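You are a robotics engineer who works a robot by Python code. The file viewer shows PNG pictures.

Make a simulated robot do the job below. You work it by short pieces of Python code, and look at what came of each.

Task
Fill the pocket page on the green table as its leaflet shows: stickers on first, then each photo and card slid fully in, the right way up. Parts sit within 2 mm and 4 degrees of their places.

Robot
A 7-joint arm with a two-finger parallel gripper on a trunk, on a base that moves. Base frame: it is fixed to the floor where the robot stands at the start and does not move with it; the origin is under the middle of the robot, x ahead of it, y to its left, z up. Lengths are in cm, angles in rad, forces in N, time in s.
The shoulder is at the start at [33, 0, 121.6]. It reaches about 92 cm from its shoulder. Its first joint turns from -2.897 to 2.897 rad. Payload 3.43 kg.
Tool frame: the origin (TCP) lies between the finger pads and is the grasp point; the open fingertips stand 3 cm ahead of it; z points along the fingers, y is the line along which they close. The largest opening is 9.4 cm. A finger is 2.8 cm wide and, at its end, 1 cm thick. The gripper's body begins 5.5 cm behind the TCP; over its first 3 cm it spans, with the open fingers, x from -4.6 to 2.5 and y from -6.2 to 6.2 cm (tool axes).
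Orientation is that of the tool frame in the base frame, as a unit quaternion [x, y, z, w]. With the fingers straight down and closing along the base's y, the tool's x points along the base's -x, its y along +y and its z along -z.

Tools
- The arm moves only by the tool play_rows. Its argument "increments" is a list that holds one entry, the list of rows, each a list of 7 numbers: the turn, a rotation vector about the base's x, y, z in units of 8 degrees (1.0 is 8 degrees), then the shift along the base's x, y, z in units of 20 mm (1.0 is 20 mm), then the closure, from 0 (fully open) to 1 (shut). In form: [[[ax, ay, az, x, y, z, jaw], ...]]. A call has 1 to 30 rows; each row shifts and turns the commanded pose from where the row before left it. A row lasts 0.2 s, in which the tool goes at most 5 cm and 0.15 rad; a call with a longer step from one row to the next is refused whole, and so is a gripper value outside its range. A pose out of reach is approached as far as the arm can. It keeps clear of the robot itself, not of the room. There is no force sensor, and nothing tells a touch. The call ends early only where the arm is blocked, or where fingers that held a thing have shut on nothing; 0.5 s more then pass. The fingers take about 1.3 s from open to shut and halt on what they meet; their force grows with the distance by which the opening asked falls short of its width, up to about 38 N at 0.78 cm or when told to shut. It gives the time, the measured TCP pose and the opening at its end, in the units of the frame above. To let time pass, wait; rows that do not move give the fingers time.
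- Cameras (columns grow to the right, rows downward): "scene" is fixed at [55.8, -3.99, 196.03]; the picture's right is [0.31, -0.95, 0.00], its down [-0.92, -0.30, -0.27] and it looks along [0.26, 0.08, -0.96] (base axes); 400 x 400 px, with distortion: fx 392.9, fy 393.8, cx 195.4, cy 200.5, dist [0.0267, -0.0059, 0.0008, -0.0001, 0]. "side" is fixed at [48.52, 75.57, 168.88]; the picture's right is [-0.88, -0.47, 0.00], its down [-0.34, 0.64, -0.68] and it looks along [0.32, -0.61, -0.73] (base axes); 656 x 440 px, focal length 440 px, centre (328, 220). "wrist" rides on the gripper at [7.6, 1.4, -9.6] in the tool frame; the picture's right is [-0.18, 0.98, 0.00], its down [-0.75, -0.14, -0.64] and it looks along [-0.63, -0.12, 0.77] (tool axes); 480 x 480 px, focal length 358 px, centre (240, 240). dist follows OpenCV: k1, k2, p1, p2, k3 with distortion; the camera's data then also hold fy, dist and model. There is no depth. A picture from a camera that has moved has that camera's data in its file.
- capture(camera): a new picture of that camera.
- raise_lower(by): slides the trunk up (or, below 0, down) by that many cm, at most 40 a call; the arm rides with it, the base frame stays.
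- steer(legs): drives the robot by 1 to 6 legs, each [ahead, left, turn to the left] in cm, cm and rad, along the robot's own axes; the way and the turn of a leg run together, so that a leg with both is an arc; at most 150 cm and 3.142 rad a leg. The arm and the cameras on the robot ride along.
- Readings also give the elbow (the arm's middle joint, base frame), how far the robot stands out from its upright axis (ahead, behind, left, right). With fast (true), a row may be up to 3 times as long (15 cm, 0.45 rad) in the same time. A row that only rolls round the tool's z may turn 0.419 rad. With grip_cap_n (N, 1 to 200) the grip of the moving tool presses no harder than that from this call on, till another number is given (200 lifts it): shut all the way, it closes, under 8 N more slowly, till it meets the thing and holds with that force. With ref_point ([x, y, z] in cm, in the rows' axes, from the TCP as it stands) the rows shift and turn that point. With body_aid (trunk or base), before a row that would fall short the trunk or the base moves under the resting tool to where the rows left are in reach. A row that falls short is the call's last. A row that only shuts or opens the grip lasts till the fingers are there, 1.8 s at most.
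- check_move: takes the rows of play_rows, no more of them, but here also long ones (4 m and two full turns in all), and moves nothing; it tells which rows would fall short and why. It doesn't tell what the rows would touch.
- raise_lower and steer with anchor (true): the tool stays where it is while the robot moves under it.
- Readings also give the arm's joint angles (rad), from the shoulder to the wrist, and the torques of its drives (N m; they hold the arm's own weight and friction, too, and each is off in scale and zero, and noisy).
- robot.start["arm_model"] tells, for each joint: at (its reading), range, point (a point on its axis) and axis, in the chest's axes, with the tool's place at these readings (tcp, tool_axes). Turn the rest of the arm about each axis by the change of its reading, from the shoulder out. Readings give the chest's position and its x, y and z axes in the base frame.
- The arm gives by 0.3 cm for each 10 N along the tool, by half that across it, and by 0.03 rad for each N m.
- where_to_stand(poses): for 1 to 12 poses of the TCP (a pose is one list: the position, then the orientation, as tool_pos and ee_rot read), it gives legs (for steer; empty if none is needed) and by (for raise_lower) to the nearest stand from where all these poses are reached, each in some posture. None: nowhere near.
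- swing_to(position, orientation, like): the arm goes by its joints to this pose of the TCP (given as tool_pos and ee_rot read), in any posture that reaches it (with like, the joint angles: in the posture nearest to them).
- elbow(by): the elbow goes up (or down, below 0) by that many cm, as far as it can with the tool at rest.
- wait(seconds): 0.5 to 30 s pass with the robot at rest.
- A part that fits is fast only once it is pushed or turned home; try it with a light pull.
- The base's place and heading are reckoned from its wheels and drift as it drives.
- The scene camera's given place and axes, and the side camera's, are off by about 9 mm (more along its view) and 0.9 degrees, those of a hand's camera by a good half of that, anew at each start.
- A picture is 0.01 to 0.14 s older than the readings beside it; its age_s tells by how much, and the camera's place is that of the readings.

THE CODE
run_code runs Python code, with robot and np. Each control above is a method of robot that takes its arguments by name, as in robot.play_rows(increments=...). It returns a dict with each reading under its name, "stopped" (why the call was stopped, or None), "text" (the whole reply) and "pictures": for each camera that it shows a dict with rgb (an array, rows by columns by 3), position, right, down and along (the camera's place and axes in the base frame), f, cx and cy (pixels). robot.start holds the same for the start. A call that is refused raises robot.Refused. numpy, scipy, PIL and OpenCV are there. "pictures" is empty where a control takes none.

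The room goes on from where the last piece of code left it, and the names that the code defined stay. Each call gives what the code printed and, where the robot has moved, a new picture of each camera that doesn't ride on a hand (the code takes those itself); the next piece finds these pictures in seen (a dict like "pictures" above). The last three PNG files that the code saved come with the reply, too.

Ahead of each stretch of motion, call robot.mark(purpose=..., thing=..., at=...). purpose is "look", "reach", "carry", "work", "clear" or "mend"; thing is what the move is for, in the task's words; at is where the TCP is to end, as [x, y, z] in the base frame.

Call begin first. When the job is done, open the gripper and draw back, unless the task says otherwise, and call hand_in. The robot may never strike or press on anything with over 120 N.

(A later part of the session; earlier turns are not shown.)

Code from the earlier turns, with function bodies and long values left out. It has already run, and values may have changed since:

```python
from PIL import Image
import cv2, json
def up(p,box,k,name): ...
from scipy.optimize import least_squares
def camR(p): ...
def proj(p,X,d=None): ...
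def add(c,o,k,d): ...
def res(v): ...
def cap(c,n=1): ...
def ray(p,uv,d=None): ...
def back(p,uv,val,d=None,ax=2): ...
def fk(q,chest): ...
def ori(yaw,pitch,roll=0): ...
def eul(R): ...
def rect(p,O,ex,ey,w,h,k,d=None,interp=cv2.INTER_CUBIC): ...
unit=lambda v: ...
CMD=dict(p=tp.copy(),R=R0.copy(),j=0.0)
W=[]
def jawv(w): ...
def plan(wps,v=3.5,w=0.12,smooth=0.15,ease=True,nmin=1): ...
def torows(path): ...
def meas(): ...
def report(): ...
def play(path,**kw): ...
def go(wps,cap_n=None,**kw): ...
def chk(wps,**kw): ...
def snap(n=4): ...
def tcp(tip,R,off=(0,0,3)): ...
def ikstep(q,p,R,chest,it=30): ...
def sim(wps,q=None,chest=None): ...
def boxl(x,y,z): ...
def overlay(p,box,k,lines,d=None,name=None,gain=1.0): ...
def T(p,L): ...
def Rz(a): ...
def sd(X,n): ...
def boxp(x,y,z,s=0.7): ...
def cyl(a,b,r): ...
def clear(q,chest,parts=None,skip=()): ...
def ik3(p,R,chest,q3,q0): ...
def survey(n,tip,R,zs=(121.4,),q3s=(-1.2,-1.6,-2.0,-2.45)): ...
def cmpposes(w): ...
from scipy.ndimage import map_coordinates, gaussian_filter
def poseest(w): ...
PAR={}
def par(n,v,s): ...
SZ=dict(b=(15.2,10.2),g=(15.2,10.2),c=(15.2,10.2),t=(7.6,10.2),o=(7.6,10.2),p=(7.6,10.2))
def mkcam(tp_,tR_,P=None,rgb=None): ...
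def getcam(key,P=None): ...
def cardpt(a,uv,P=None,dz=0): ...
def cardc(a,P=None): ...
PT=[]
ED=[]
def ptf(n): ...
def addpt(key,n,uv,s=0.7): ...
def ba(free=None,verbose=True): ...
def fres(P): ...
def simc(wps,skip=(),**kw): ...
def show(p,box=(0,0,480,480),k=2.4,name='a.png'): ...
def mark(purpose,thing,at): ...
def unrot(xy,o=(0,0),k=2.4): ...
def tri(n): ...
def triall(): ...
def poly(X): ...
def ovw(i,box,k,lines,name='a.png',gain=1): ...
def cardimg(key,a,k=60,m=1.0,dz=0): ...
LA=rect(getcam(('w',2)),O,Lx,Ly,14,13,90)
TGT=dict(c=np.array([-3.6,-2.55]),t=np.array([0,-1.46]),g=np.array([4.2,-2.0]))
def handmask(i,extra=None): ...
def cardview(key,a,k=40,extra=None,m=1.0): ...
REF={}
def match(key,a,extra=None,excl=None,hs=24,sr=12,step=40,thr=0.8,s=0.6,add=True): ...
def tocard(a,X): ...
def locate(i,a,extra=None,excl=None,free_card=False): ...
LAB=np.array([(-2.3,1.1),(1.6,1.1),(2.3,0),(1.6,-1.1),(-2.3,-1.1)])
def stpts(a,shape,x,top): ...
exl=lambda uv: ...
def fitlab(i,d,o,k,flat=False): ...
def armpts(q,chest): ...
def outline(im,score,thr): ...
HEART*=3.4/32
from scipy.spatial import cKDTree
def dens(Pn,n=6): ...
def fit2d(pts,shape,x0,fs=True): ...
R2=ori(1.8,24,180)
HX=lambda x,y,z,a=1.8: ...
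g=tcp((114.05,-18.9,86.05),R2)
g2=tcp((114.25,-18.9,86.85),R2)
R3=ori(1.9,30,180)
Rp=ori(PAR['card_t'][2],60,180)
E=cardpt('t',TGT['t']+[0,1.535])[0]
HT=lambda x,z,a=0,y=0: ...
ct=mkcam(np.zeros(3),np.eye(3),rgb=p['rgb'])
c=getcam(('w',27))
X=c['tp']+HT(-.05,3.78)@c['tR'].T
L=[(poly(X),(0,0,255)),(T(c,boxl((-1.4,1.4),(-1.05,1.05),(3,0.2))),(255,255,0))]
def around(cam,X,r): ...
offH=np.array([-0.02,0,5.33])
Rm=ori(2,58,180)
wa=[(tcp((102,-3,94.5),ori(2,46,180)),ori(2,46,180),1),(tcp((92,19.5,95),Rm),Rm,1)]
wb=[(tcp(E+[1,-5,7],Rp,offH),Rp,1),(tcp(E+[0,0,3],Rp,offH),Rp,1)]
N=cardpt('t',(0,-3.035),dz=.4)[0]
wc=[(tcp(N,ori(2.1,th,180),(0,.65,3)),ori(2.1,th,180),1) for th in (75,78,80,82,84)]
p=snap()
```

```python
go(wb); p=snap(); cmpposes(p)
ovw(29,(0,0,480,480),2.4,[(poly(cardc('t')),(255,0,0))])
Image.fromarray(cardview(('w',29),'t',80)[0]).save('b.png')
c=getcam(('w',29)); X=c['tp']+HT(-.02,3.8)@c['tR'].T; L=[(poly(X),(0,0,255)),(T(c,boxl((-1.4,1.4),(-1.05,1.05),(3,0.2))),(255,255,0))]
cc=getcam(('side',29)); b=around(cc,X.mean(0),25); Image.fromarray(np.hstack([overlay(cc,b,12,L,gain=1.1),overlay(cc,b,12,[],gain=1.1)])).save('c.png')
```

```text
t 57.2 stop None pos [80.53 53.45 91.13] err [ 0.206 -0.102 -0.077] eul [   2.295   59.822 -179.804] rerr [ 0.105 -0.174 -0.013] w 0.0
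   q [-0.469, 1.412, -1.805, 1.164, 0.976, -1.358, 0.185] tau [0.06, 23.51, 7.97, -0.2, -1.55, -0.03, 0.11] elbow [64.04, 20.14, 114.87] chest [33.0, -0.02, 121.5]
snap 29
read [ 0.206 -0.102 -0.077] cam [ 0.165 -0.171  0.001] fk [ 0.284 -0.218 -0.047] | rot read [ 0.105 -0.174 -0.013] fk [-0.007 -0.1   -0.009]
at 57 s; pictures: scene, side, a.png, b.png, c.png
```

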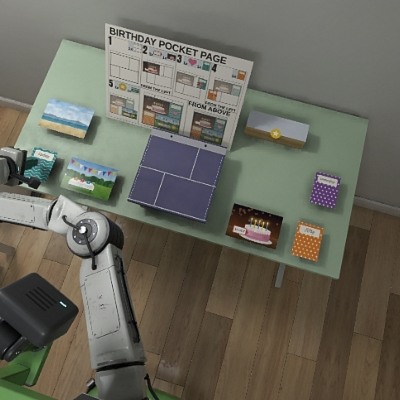

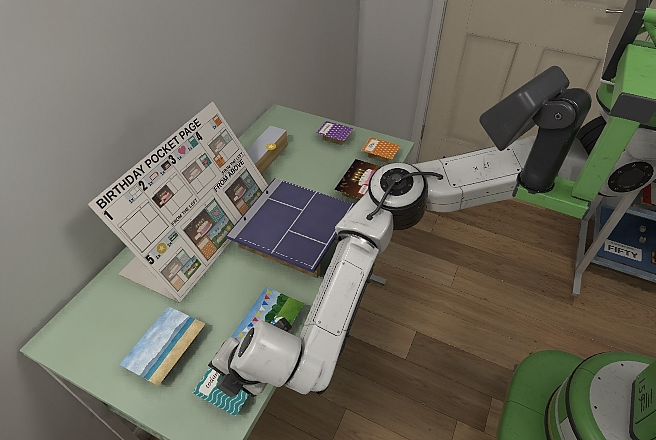

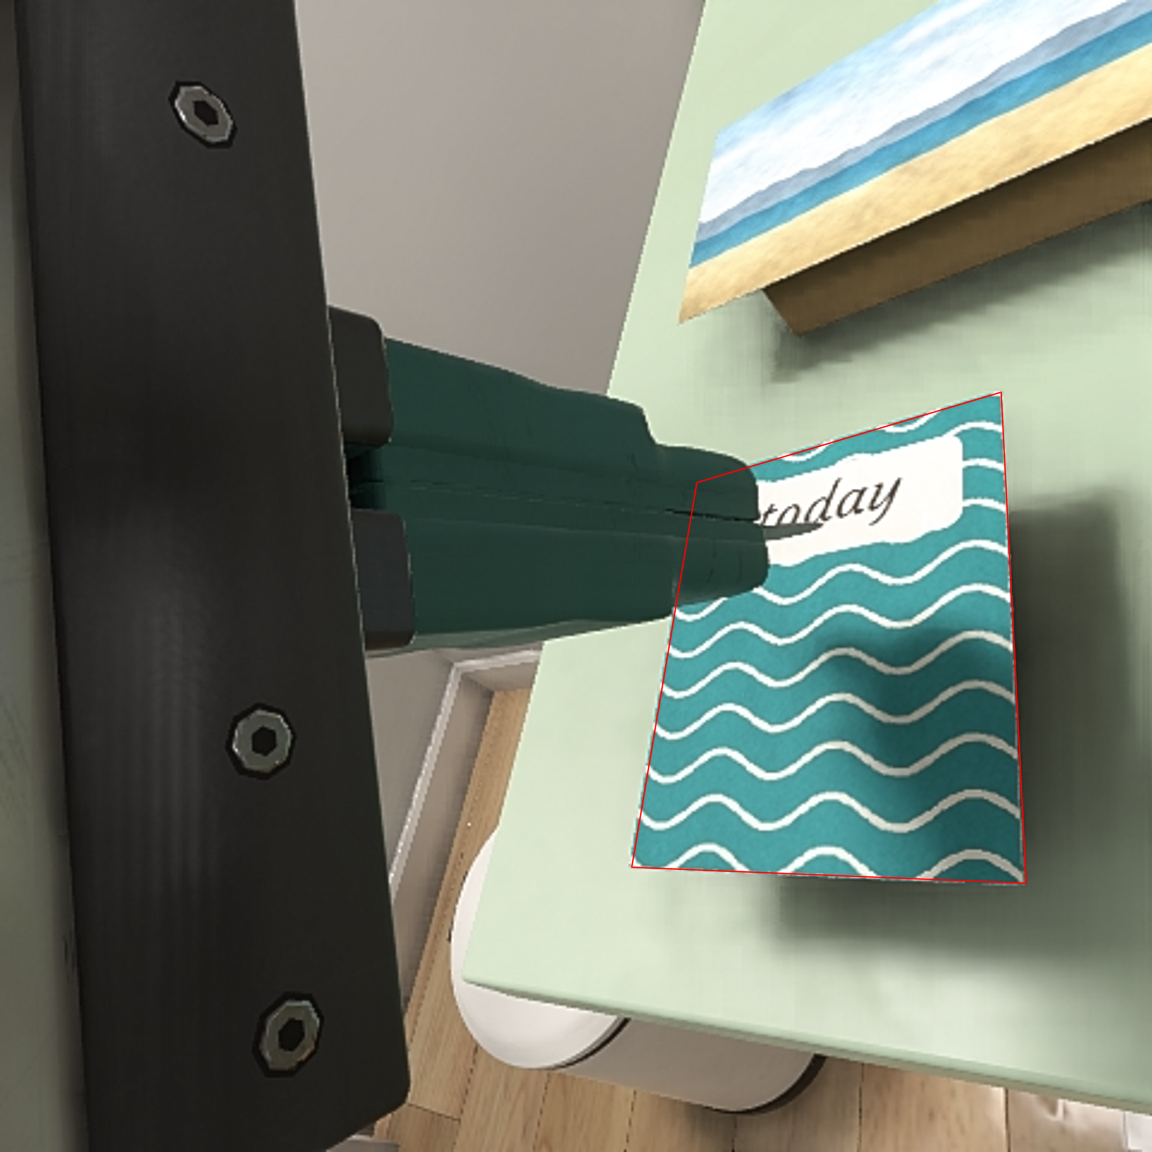

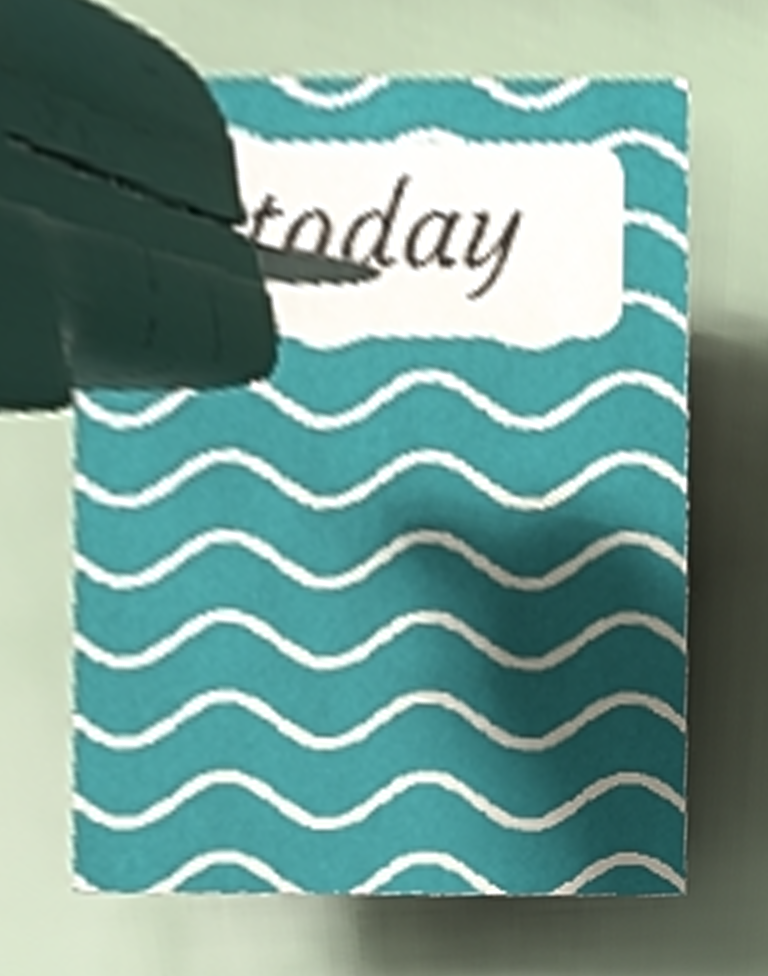

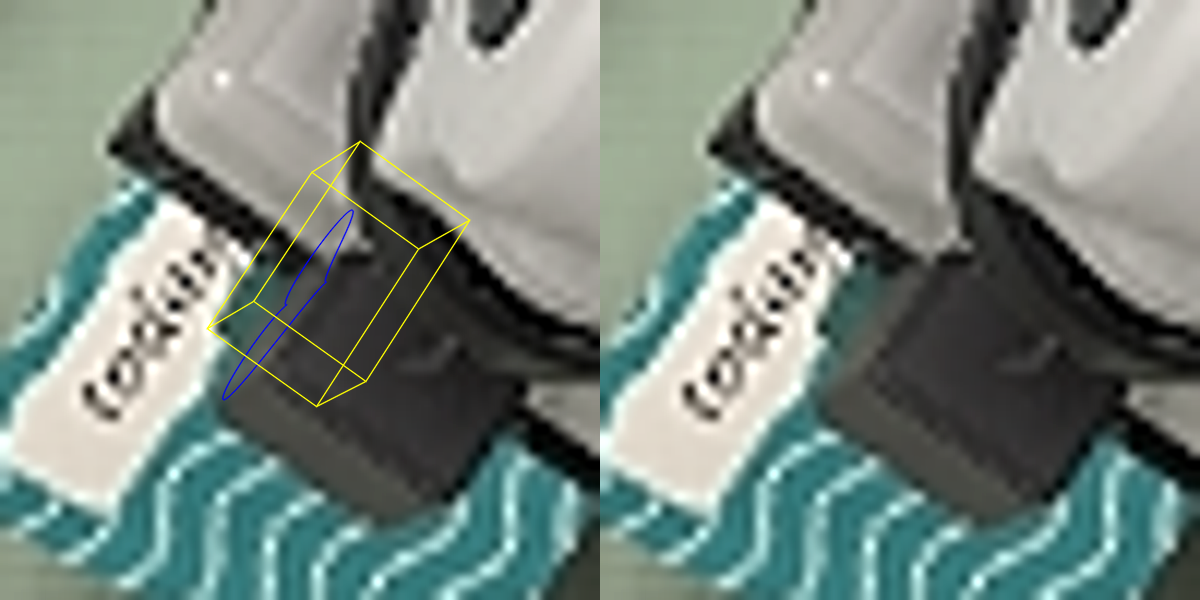

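```python
print(PAR['csz']); PAR['csz']=np.array([15.22,7.61,10.17])
def subfit(pts,free,eds=[]):
    allp=PT[:]; alle=ED[:]; PT[:]=pts; ED[:]=eds
    try: s=ba(free=free,verbose=True)
    finally: PT[:]=allp; ED[:]=alle
    for k in free: print(k,PAR[k])
    return s
def newsnap(i,s=.08):
    if 'w%d'%i not in PAR: par('w%d'%i,np.zeros(6),[s]*3+[.0012]*3)
def cornerobs(i,a,d,k=80,s=0.5):
    c=getcam(('w',i)); w=SZ[a][0]/2+1
    return [(('w',i),ptf(a+n),proj(c,cardpt(a,(u/k-w,6.1-v/k)))[0],s,a+n) for n,(u,v) in d.items()]
newsnap(29)
subfit(cornerobs(29,'t',dict(TR=(691,75),BR=(686,893),BL=(72,891))),['w29','card_t'])
heldH=boxp((-1.8,1.8),(-.1,.1),(2,5.5))
REF['t']=cardview(('w',29),'t',40,heldH)
ref=REF['t'][0]
def regleaf(a,cx,cy,mask_fn):
    ref,rm,(w,h)=REF[a]; M=np.array([[40.4/40,0,cx-w*40.4],[0,40.4/40,cy-h*40.4]],np.float32)
    g=lambda z:(lambda y:gaussian_filter(y,2)-gaussian_filter(y,10))(z.astype(np.float32).mean(2))
    from scipy.optimize import minimize
    u,v=np.meshgrid((np.arange(ref.shape[1])+.5)/40-w,h-(np.arange(ref.shape[0])+.5)/40)
    m=(cv2.erode(rm,np.ones((25,25),np.uint8))>0)&(np.abs(u)<w-1.8)&(np.abs(v)<h-1.5)&mask_fn(u,v)
    A=g(ref)[m]; B=g(LA); uu,vv=u[m],v[m]
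    def mp(x,u,v): return cx+x[0]+u*(40.4+x[2]/4)+v*x[3]/4, cy+x[1]+u*x[4]/4-v*(40.4+x[5]/4)
    def f(x):
        X,Y=mp(x,uu,vv); return -np.corrcoef(A,map_coordinates(B,[Y-.5,X-.5],order=1))[0,1]
    s=minimize(f,np.zeros(6),method='Powell'); print(s.x,s.fun)
    k=80; u,v=np.meshgrid((np.arange(int(2*w*k))+.5)/k-w,h-(np.arange(int(2*h*k))+.5)/k); X,Y=mp(s.x,u,v)
    return cv2.remap(LA,(X-.5).astype(np.float32),(Y-.5).astype(np.float32),cv2.INTER_CUBIC),(w,h)
im,(w,h)=regleaf('t',936.5,401.4,lambda u,v:(np.abs(u)>2.1)|(np.abs(v+1.5)>1.9))
def drawuv(im,uv,w,h,k=80,col=(0,0,255)): cv2.polylines(im,[((np.c_[uv[:,0]+w,h-uv[:,1]]*k-.5)*16).astype(np.int32)],True,col,1,cv2.LINE_AA,4); return im
Image.fromarray(np.hstack([drawuv(im,HEART+TGT['t'],w,h),drawuv(cardview(('w',29),'t',80)[0][:im.shape[0],:im.shape[1]].copy(),HEART+TGT['t'],w,h)])).save('a.png')
im,(w,h)=regleaf('c',464.7,401.4,lambda u,v:(np.abs(u+3.6)>2.8)|(np.abs(v+2.55)>1.6))
Image.fromarray(drawuv(im,LAB+TGT['c'],w,h)[400:,:800]).save('b.png')
c=getcam(('w',29)); print(tocard('t',c['tp']+c['tR']@offH),eul(c['tR']),c['tp']-CMD['p'])
```

```text
[15.254  7.614 10.118]
cost 4.791742809163698 n 33
w29 [ 0.    -0.    -0.087 -0.    -0.    -0.   ]
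card_t [82.968 53.651  1.826]
[ 2.246 -1.893 -0.157  0.207  0.056 -0.278] -0.909422552334657
[ 0.675  0.494 -0.246 -0.686 -0.44  -0.933] -0.9644466677775837
[[0.135 0.233 2.877]] [   2.208   59.875 -179.906] [ 0.208 -0.152 -0.129]
at 57 s; pictures: a.png, b.png
```

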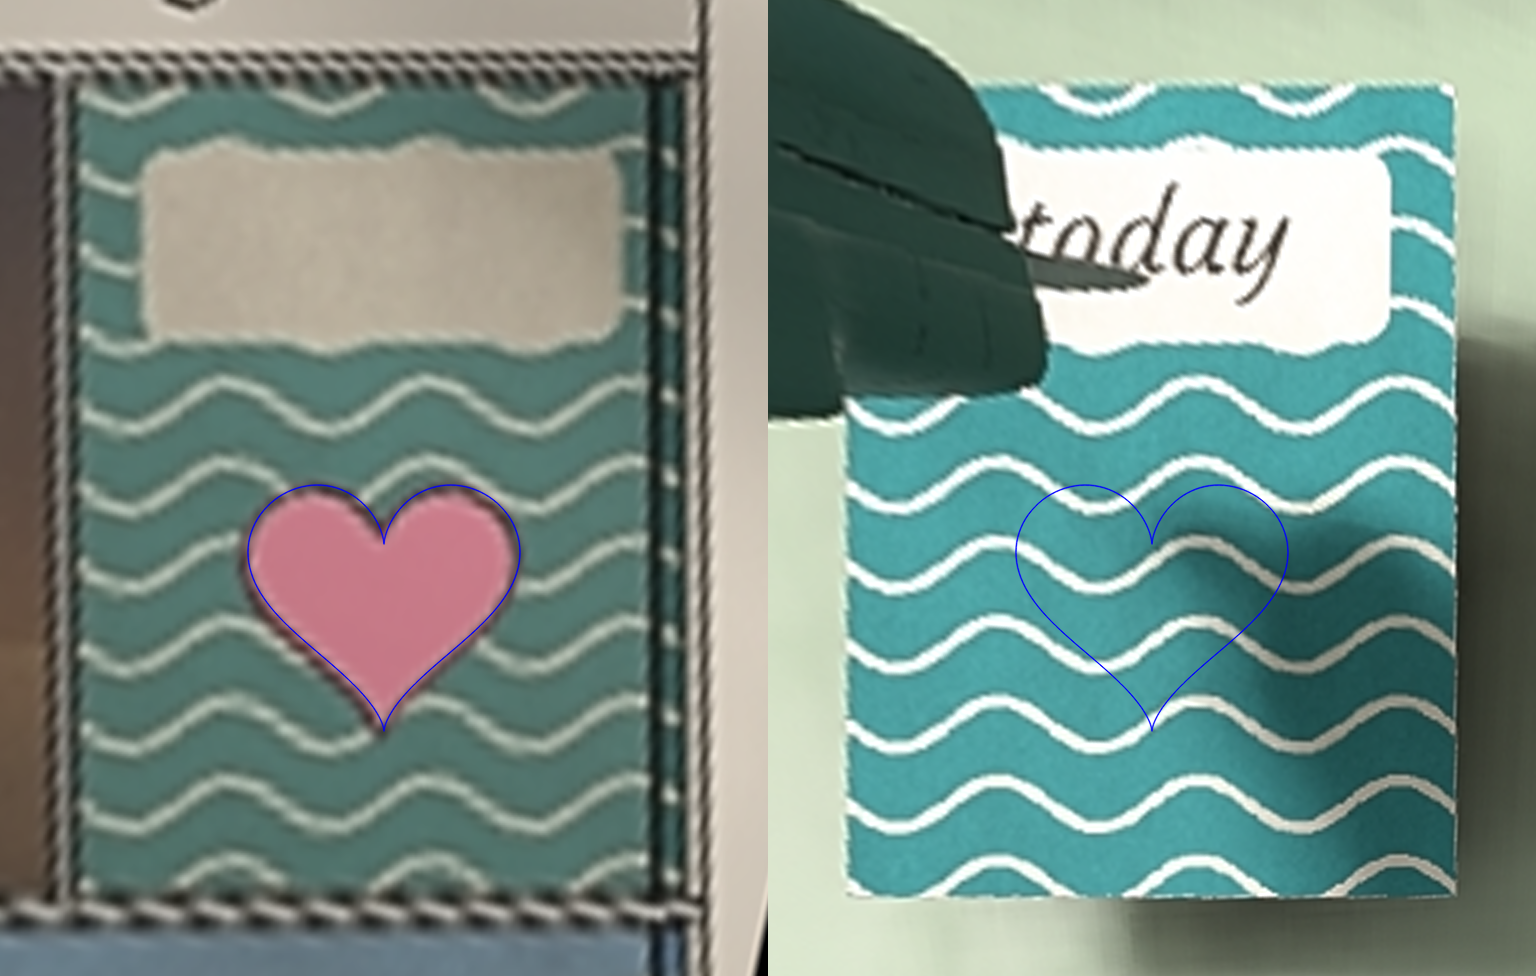

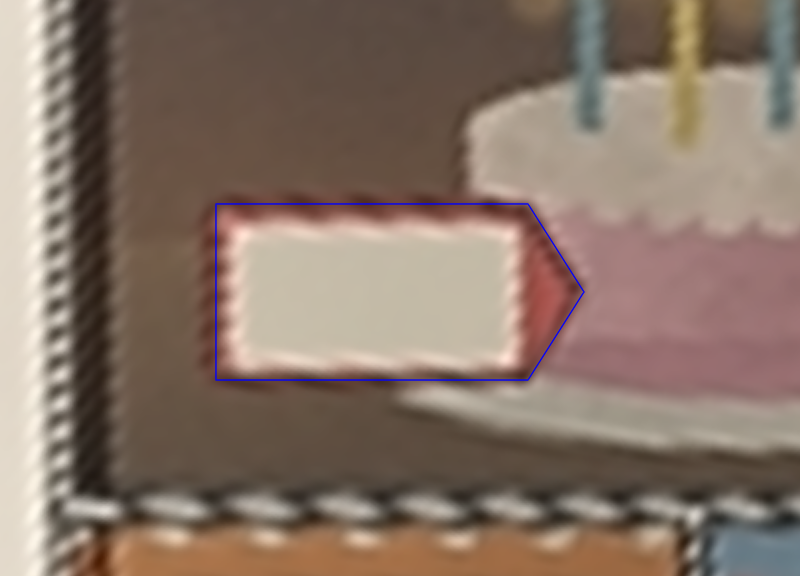

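```python
TGT['t']=np.array([-0.02,-1.53]); TGT['c']=np.array([-3.64,-2.52])
def laypath(a,l,zfar,xoff,g,th0,th1,hend,bias,err,yaw,roll=179.9,n=7,lead=0.15):
    u,v=TGT[a]; far=v+l/2; d=3-(zfar-l); R=ori(yaw,th0,roll)
    p0=tcp(cardpt(a,(u,far+lead),dz=0.02)[0]-err,R,(xoff,0,zfar))
    path=plan([(p0,R,1)],v=0.9)+[(p0,R,jawv(g))]
    th=np.radians(th0); h0=l*np.sin(th)-g/2*np.cos(th); f0=far+lead-l*np.cos(th)-g/2*np.sin(th)+np.sqrt(l*l-h0*h0)
    f1=v-l/2+bias-d*np.cos(np.radians(th1))+np.sqrt(l*l-hend**2)
    for s in np.linspace(0,1,n+1)[1:]:
        h=h0+(hend-h0)*s; x=f0+(f1-f0)*s-np.sqrt(l*l-h*h); R=ori(yaw,th0+(th1-th0)*min(1,s*1.1),roll)
        path.append((tcp(cardpt(a,(u,x),dz=h)[0]-err,R,(xoff,g/2,zfar-l)),R,jawv(g)))
    print('far edge',f0,f1); return path
path=laypath('t',3.07,5.33,-0.02,1.3,60,82,1.4,-0.06,np.array([.18,-.13,-.11]),1.8)
print(robot.check_move(increments=[torows(path)])['text'])
play(path); p=snap(); cmpposes(p); newsnap(30)
exH=lambda uv:np.all(np.abs(uv-TGT['t']+[.3,0])<[2.4,2.0])
heldH=boxp((-1.9,1.9),(-2.4,.8),(2,3.8))
c=locate(30,'t',heldH,excl=exH); print('lowtip',tocard('t',c['tp']+c['tR']@[0,.65,3]),'fartip',tocard('t',c['tp']+c['tR']@[0,-.65,3]))
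ovw(30,(210,110,440,320),5,[(poly(cardpt('t',TGT['t']+HEART)),(255,255,0)),(poly(cardc('t')),(255,0,0))],gain=1.2)
```

```text
far edge 0.051764838847096595 -0.49579117647779647
every row is in reach
t 60.5 stop None pos [79.83 53.73 87.2 ] err [-0.06   0.041 -0.23 ] eul [  1.525  82.135 179.657] rerr [-0.037  0.134 -0.035] w 1.3
   q [-0.627, 1.354, -1.613, 0.709, 1.321, -1.347, -0.227] tau [-0.24, 25.0, 4.79, 0.27, -1.28, -0.12, 0.12] elbow [60.05, 24.19, 113.52] chest [32.99, -0.01, 121.5]
snap 30
read [-0.06   0.041 -0.23 ] cam [-0.068 -0.203 -0.124] fk [ 0.072  0.088 -0.027] | rot read [-0.037  0.134 -0.035] fk [-0.041  0.003  0.162]
('w', 30) t 19 shift [ 0.107 -0.079] sd [0.009 0.009]
dw [ 0.055  0.098  0.025  0.    -0.     0.   ] card [82.968 53.651  1.826]
lowtip [[-0.22  -3.268  0.678]] fartip [[-0.223 -1.98   0.858]]
at 61 s; pictures: scene, side, a.png
```

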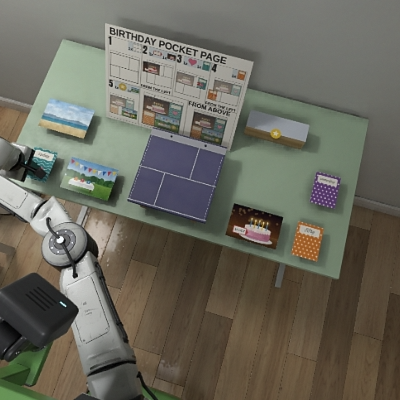

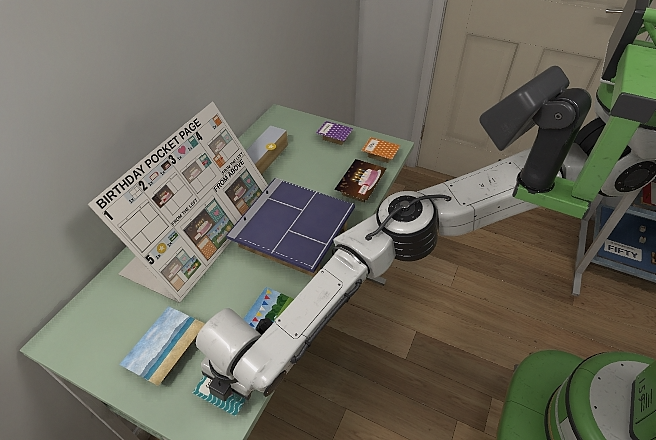

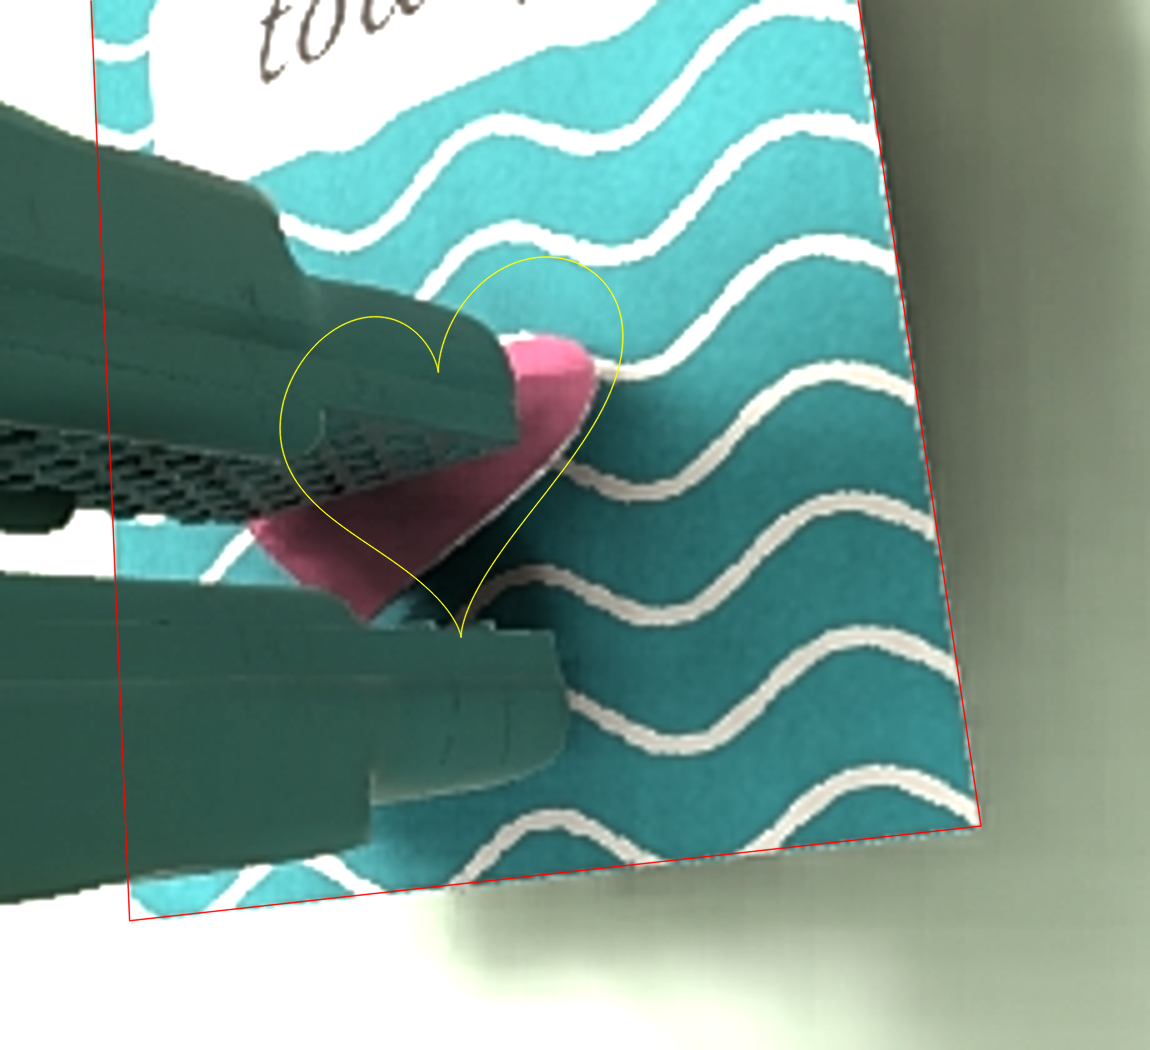

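```python
def edgepts(i,score,thr,box,k=5,mask=None):
    im=cv2.resize(W[i]['rgb'],None,fx=k,fy=k,interpolation=cv2.INTER_CUBIC).astype(float)
    sc=score(im); x0,y0,x1,y1=box; m=np.zeros(sc.shape,bool); m[(480-x1)*k:(480-x0)*k,y0*k:y1*k]=1
    co=outline(im,np.where(m,sc,-999),thr)/k
    hm=cv2.dilate(handmask(i),np.ones((2,2),np.uint8))
    return co[hm[co[:,1].astype(int),co[:,0].astype(int)]==0][::3]
def fitst(i,a,shape,pts,x0,flat=False,pad=None):
    c=getcam(('w',i)); D=dens(shape); top=shape[:,1].max(); ib=np.argmin(D[:,1])
    def f(x):
        X=stpts(a,D,x,top); r=cKDTree(proj(c,X)).query(pts)[0]
        return np.r_[r,x[3]*10*flat,0 if pad is None else (((X[ib]-c['tp'])@c['tR'])[1]-pad)/0.02]
    s=least_squares(f,x0,loss='soft_l1',f_scale=.7,x_scale=[.1,.1,2,2],diff_step=None); X=stpts(a,shape,s.x,top)
    print('sticker u,far,yaw,alpha',s.x,'rms',np.sqrt(np.mean(s.fun**2)).round(2),len(pts),'near pt tool',(X[np.argmin(shape[:,1])]-c['tp'])@c['tR'],'card',tocard(a,X[np.argmin(shape[:,1])]))
    return s.x,X
pink=lambda im:(im[...,0]-im[...,1])/(im[...,0]+im[...,1]+20)
pts=edgepts(30,pink,0.05,(240,150,360,260))
x,X=fitst(30,'t',HEART,pts,[-.2,-.6,0.1,27]); x,X=fitst(30,'t',HEART,pts,x,pad=0.65)
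ovw(30,(240,150,360,260),9,[(poly(X),(255,255,0))],gain=1.5)
```

```text
sticker u,far,yaw,alpha [-0.079 -0.682 -1.105 28.568] rms 0.18 100 near pt tool [0.09  0.647 2.17 ] card [[-0.131 -3.38   1.5  ]]
sticker u,far,yaw,alpha [-0.079 -0.682 -1.09  28.565] rms 0.18 100 near pt tool [0.09  0.648 2.171] card [[-0.13  -3.38   1.499]]
at 61 s; pictures: a.png
```

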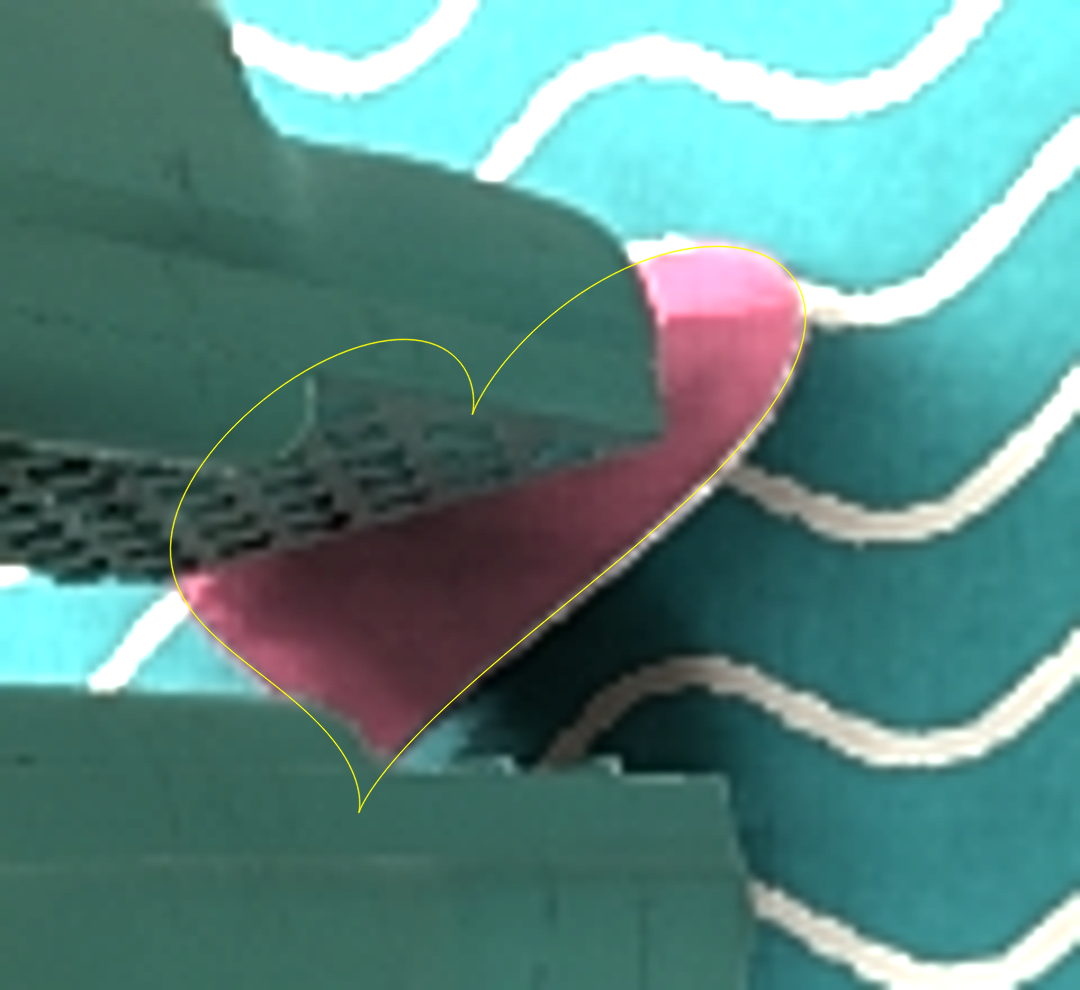

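```python
R=CMD['R']; j=CMD['j']; pa=CMD['p'].copy(); dd=np.array([0.16,-0.08,0]); pb=pa+dd+[0,0,-.5]
mark('work','heart sticker',pb)
play([(pa+dd*.7+[0,0,-.03],R,j),(pa+dd+[0,0,-.1],R,j),(pa+dd+[0,0,-.3],R,j),(pb,R,j),(pb,R,j)]); p=snap(); cmpposes(p); newsnap(31)
c=locate(31,'t',heldH,excl=exH); print('lowtip',tocard('t',c['tp']+c['tR']@[0,.65,3]),'fartip',tocard('t',c['tp']+c['tR']@[0,-.65,3]))
pts=edgepts(31,pink,0.05,(240,140,360,260)); x,X=fitst(31,'t',HEART,pts,[-.05,-.4,0.1,23])
ovw(31,(240,140,360,260),9,[(poly(X),(255,255,0)),(poly(cardpt('t',TGT['t']+HEART)),(0,0,255))],gain=1.5)
```

```text
t 61.6 stop None pos [80.03 53.81 86.82] err [-0.02   0.201 -0.11 ] eul [   2.08    81.892 -179.788] rerr [ 0.047 -0.107 -0.029] w 1.37
   q [-0.637, 1.347, -1.611, 0.684, 1.319, -1.337, -0.237] tau [0.67, 23.77, 4.27, 0.17, -1.19, -0.1, 0.15] elbow [59.9, 24.41, 113.25] chest [32.99, -0.01, 121.51]
snap 31
read [-0.02   0.201 -0.11 ] cam [0.02  0.081 0.038] fk [0.063 0.138 0.01 ] | rot read [ 0.047 -0.107 -0.029] fk [ 0.046 -0.065 -0.019]
('w', 31) t 18 shift [-0.027  0.096] sd [0.009 0.004]
dw [-0.104 -0.036  0.009  0.    -0.     0.001] card [82.968 53.651  1.826]
lowtip [[-0.172 -3.227  0.265]] fartip [[-0.175 -1.94   0.449]]
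sticker u,far,yaw,alpha [-0.11  -0.448  0.6   17.595] rms 0.39 95 near pt tool [0.092 0.702 2.292] card [[-0.079 -3.378  0.959]]
at 62 s; pictures: scene, side, a.png
```

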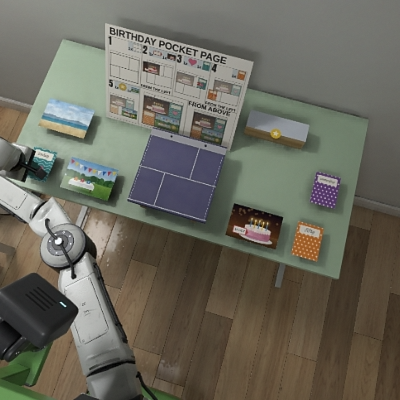

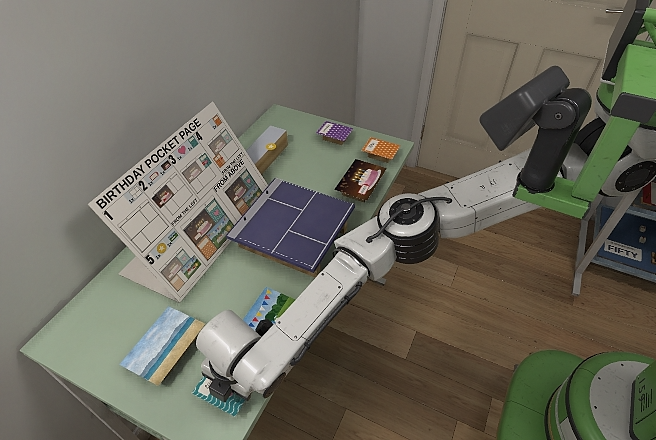

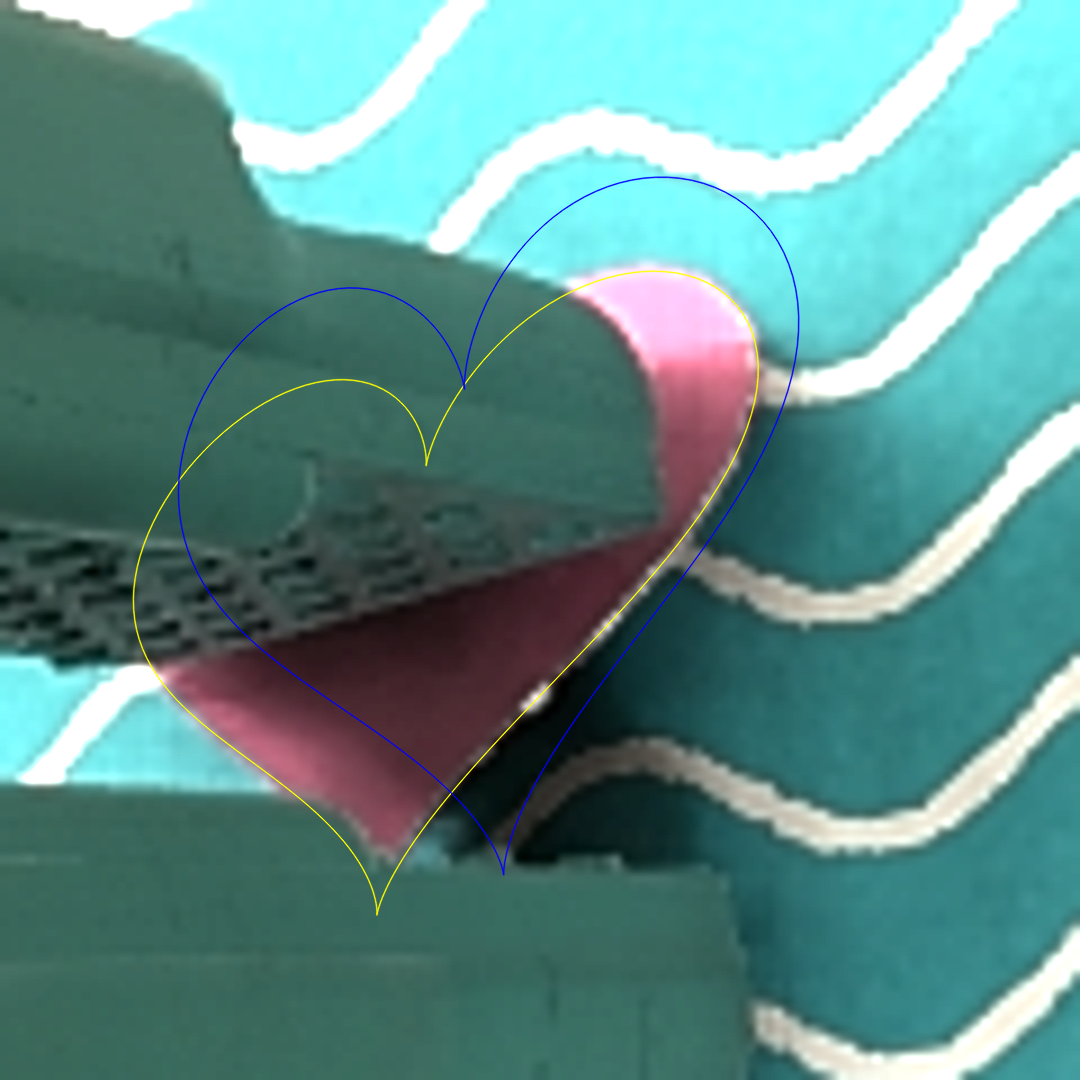

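```python
pc=pb+[0.1,-0.06,0.36]
play([(pb+[0.06,-0.04,0.15],R,j),(pc,R,j),(pc,R,j)]); p=snap(); cmpposes(p); newsnap(32)
c=locate(32,'t',heldH,excl=exH); print('lowtip',tocard('t',c['tp']+c['tR']@[0,.65,3]),'fartip',tocard('t',c['tp']+c['tR']@[0,-.65,3]))
pts=edgepts(32,pink,0.05,(240,140,360,260)); x,X=fitst(32,'t',HEART,pts,[-.05,-.1,0.1,5])
ovw(32,(240,140,360,260),9,[(poly(X),(255,255,0)),(poly(cardpt('t',TGT['t']+HEART)),(0,0,255))],gain=1.5)
```

```text
t 62.3 stop None pos [80.26 53.56 87.18] err [ 0.11   0.011 -0.11 ] eul [  0.894  81.888 179.106] rerr [-0.109 -0.115 -0.12 ] w 1.3
   q [-0.627, 1.351, -1.609, 0.702, 1.316, -1.346, -0.232] tau [-0.36, 25.61, 4.98, -0.01, -1.18, -0.06, 0.13] elbow [60.1, 24.51, 113.25] chest [33.0, -0.02, 121.49]
snap 32
read [ 0.11   0.011 -0.11 ] cam [-0.056 -0.138 -0.153] fk [0.025 0.08  0.003] | rot read [-0.109 -0.115 -0.12 ] fk [-0.068 -0.077  0.067]
('w', 32) t 19 shift [0.036 0.151] sd [0.009 0.008]
dw [-0.134  0.043 -0.028  0.     0.    -0.   ] card [82.968 53.651  1.826]
lowtip [[-0.031 -3.159  0.525]] fartip [[-0.032 -1.872  0.707]]
sticker u,far,yaw,alpha [-0.025 -0.489  1.153 24.986] rms 0.31 84 near pt tool [0.064 0.651 2.188] card [[ 0.031 -3.274  1.328]]
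at 62 s; pictures: scene, side, a.png
```

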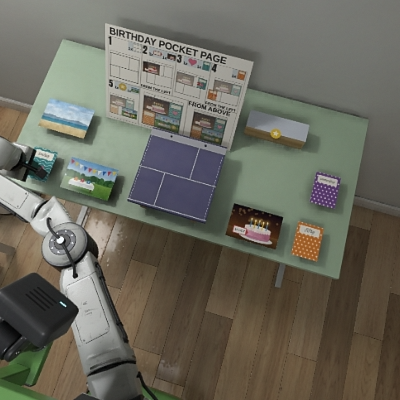

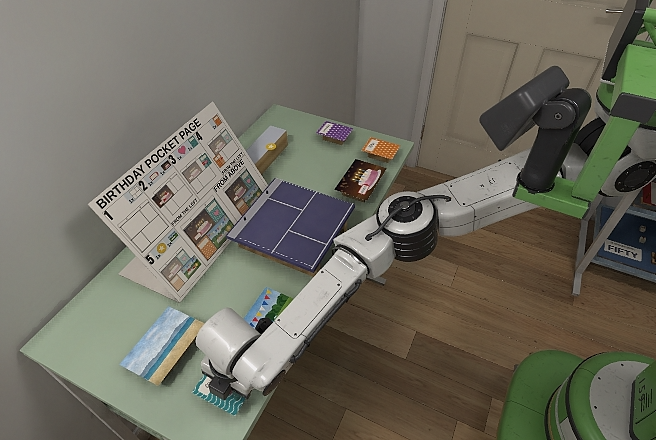

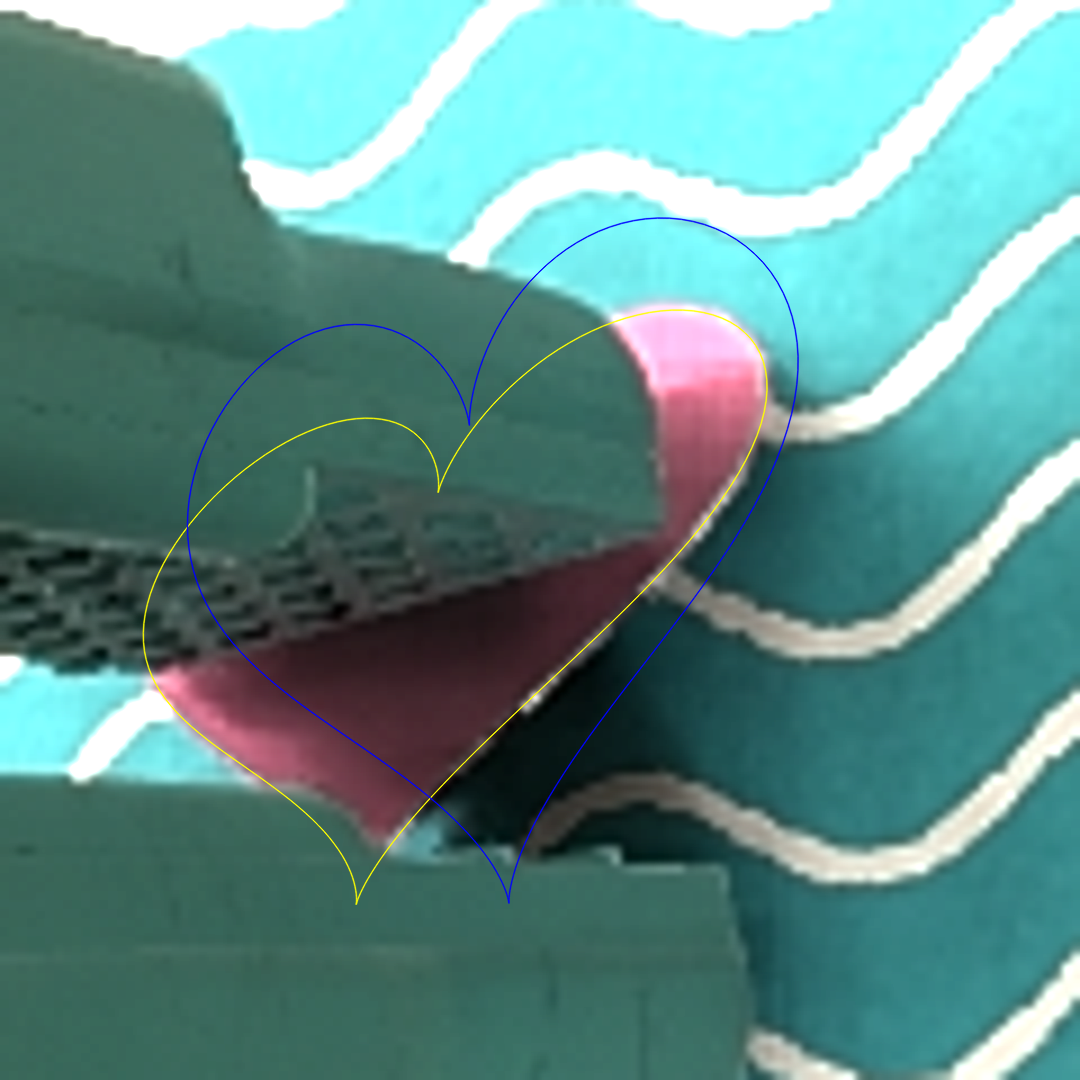

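```python
PAR['card_t'][0]+=0.15
j=jawv(0.98); pd=pc+[0.13,0.03,0.36]
mark('mend','heart sticker',pd+[0,0,-.85])
play([(pc+[0.03,0,0.25],R,CMD['j']),(pd,R,j),(pd,R,j),(pd+[0,0,-.2],R,j),(pd+[0,0,-.45],R,j),(pd+[0,0,-.7],R,j),(pd+[0,0,-.88],R,j),(pd+[0,0,-.88],R,j)]); p=snap(); cmpposes(p); newsnap(33)
c=locate(33,'t',heldH,excl=exH); print('lowtip',tocard('t',c['tp']+c['tR']@[0,p['w']/2,3]),'fartip',tocard('t',c['tp']+c['tR']@[0,-p['w']/2,3]))
pts=edgepts(33,pink,0.05,(240,140,360,260)); x,X=fitst(33,'t',HEART,pts,[-.05,-.3,0.1,18])
ovw(33,(240,140,360,260),9,[(poly(X),(255,255,0)),(poly(cardpt('t',TGT['t']+HEART)),(0,0,255))],gain=1.5)
```

```text
t 64.0 stop None pos [80.3  53.89 87.03] err [0.02  0.311 0.26 ] eul [   2.077   81.563 -179.873] rerr [ 0.047 -0.436  0.053] w 0.88
   q [-0.641, 1.349, -1.606, 0.674, 1.314, -1.339, -0.244] tau [0.5, 20.34, 3.31, -0.59, -0.8, 0.44, -0.04] elbow [59.4, 24.93, 113.23] chest [32.95, -0.03, 121.52]
snap 33
read [0.02  0.311 0.26 ] cam [-0.187  0.065  0.312] fk [0.045 0.189 0.415] | rot read [ 0.047 -0.436  0.053] fk [ 0.015 -0.334  0.025]
('w', 33) t 19 shift [-0.064  0.154] sd [0.006 0.01 ]
dw [-0.172 -0.079  0.027 -0.    -0.     0.   ] card [83.118 53.651  1.826]
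lowtip [[-0.146 -3.055  0.501]] fartip [[-0.148 -2.184  0.629]]
sticker u,far,yaw,alpha [-0.026 -0.299 -3.329 19.655] rms 0.25 72 near pt tool [-0.048  0.49   2.424] card [[-0.195 -3.188  1.064]]
at 64 s; pictures: scene, side, a.png
```

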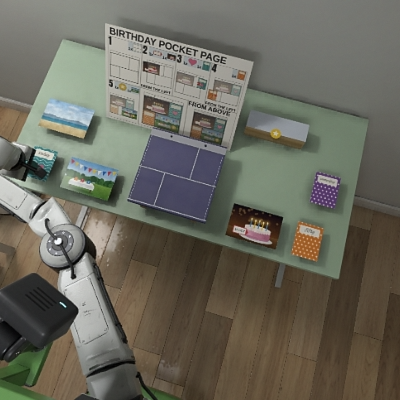

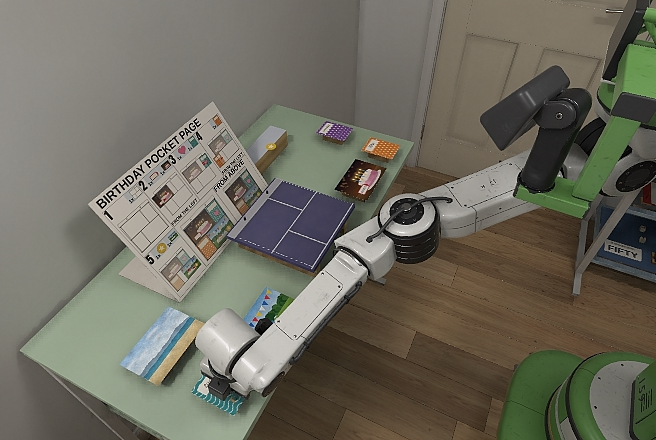

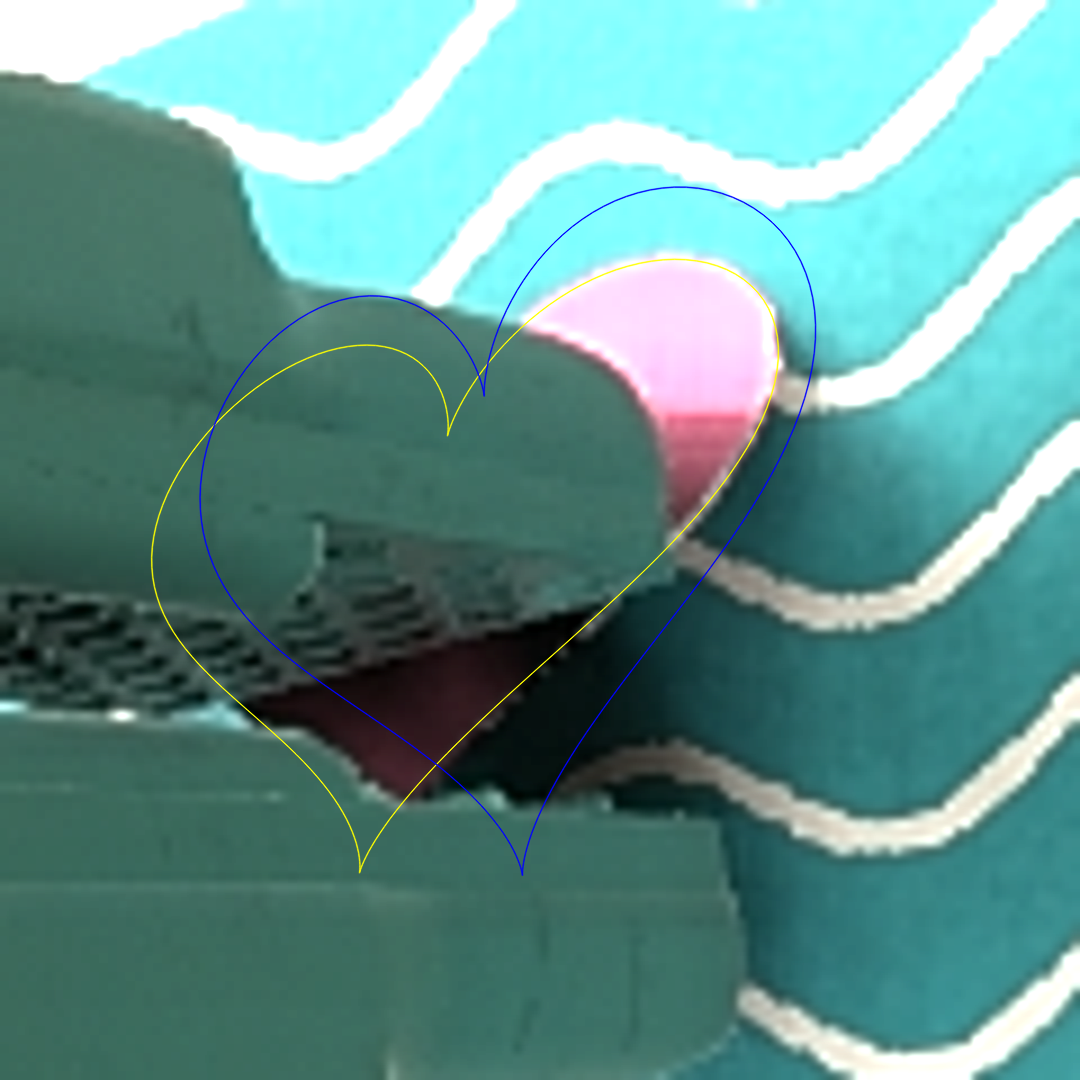

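```python
pe=CMD['p'].copy(); j=jawv(1.3)
mark('work','heart sticker',pe)
play([(pe,R,j)]); p=snap(); cmpposes(p); newsnap(34); PAR['card_t'][:2]+=[0.17,0.08]
c=locate(34,'t',heldH,excl=exH); print('lowtip',tocard('t',c['tp']+c['tR']@[0,p['w']/2,3]),'fartip',tocard('t',c['tp']+c['tR']@[0,-p['w']/2,3]))
pts=edgepts(34,pink,0.05,(240,140,360,260)); x,X=fitst(34,'t',HEART,pts,[-.05,-.1,0.1,5])
ovw(34,(240,140,360,260),9,[(poly(X),(255,255,0)),(poly(cardpt('t',TGT['t']+HEART)),(0,0,255))],gain=1.5)
```

```text
t 64.8 stop None pos [80.42 53.66 86.73] err [ 0.14   0.081 -0.04 ] eul [  1.554  81.968 179.604] rerr [-0.04  -0.033  0.047] w 1.27
   q [-0.653, 1.346, -1.602, 0.642, 1.323, -1.335, -0.264] tau [-0.24, 24.02, 4.85, 0.46, -1.0, -0.24, 0.14] elbow [59.36, 24.87, 113.01] chest [33.0, -0.02, 121.49]
snap 34
read [ 0.14   0.081 -0.04 ] cam [-0.072  0.03   0.003] fk [0.17  0.088 0.143] | rot read [-0.04  -0.033  0.047] fk [-0.012  0.079 -0.06 ]
('w', 34) t 4 shift [-0.05   0.149] sd [0.05  0.047]
dw [-0.107  0.013 -0.168  0.     0.    -0.   ] card [83.288 53.731  1.826]
lowtip [[-0.033 -3.257 -0.014]] fartip [[-0.034 -1.999  0.161]]
sticker u,far,yaw,alpha [-0.295 -0.154  5.629 -1.331] rms 0.19 27 near pt tool [0.039 0.594 3.033] card [[ 0.006 -3.211 -0.041]]
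at 65 s; pictures: scene, side, a.png
```

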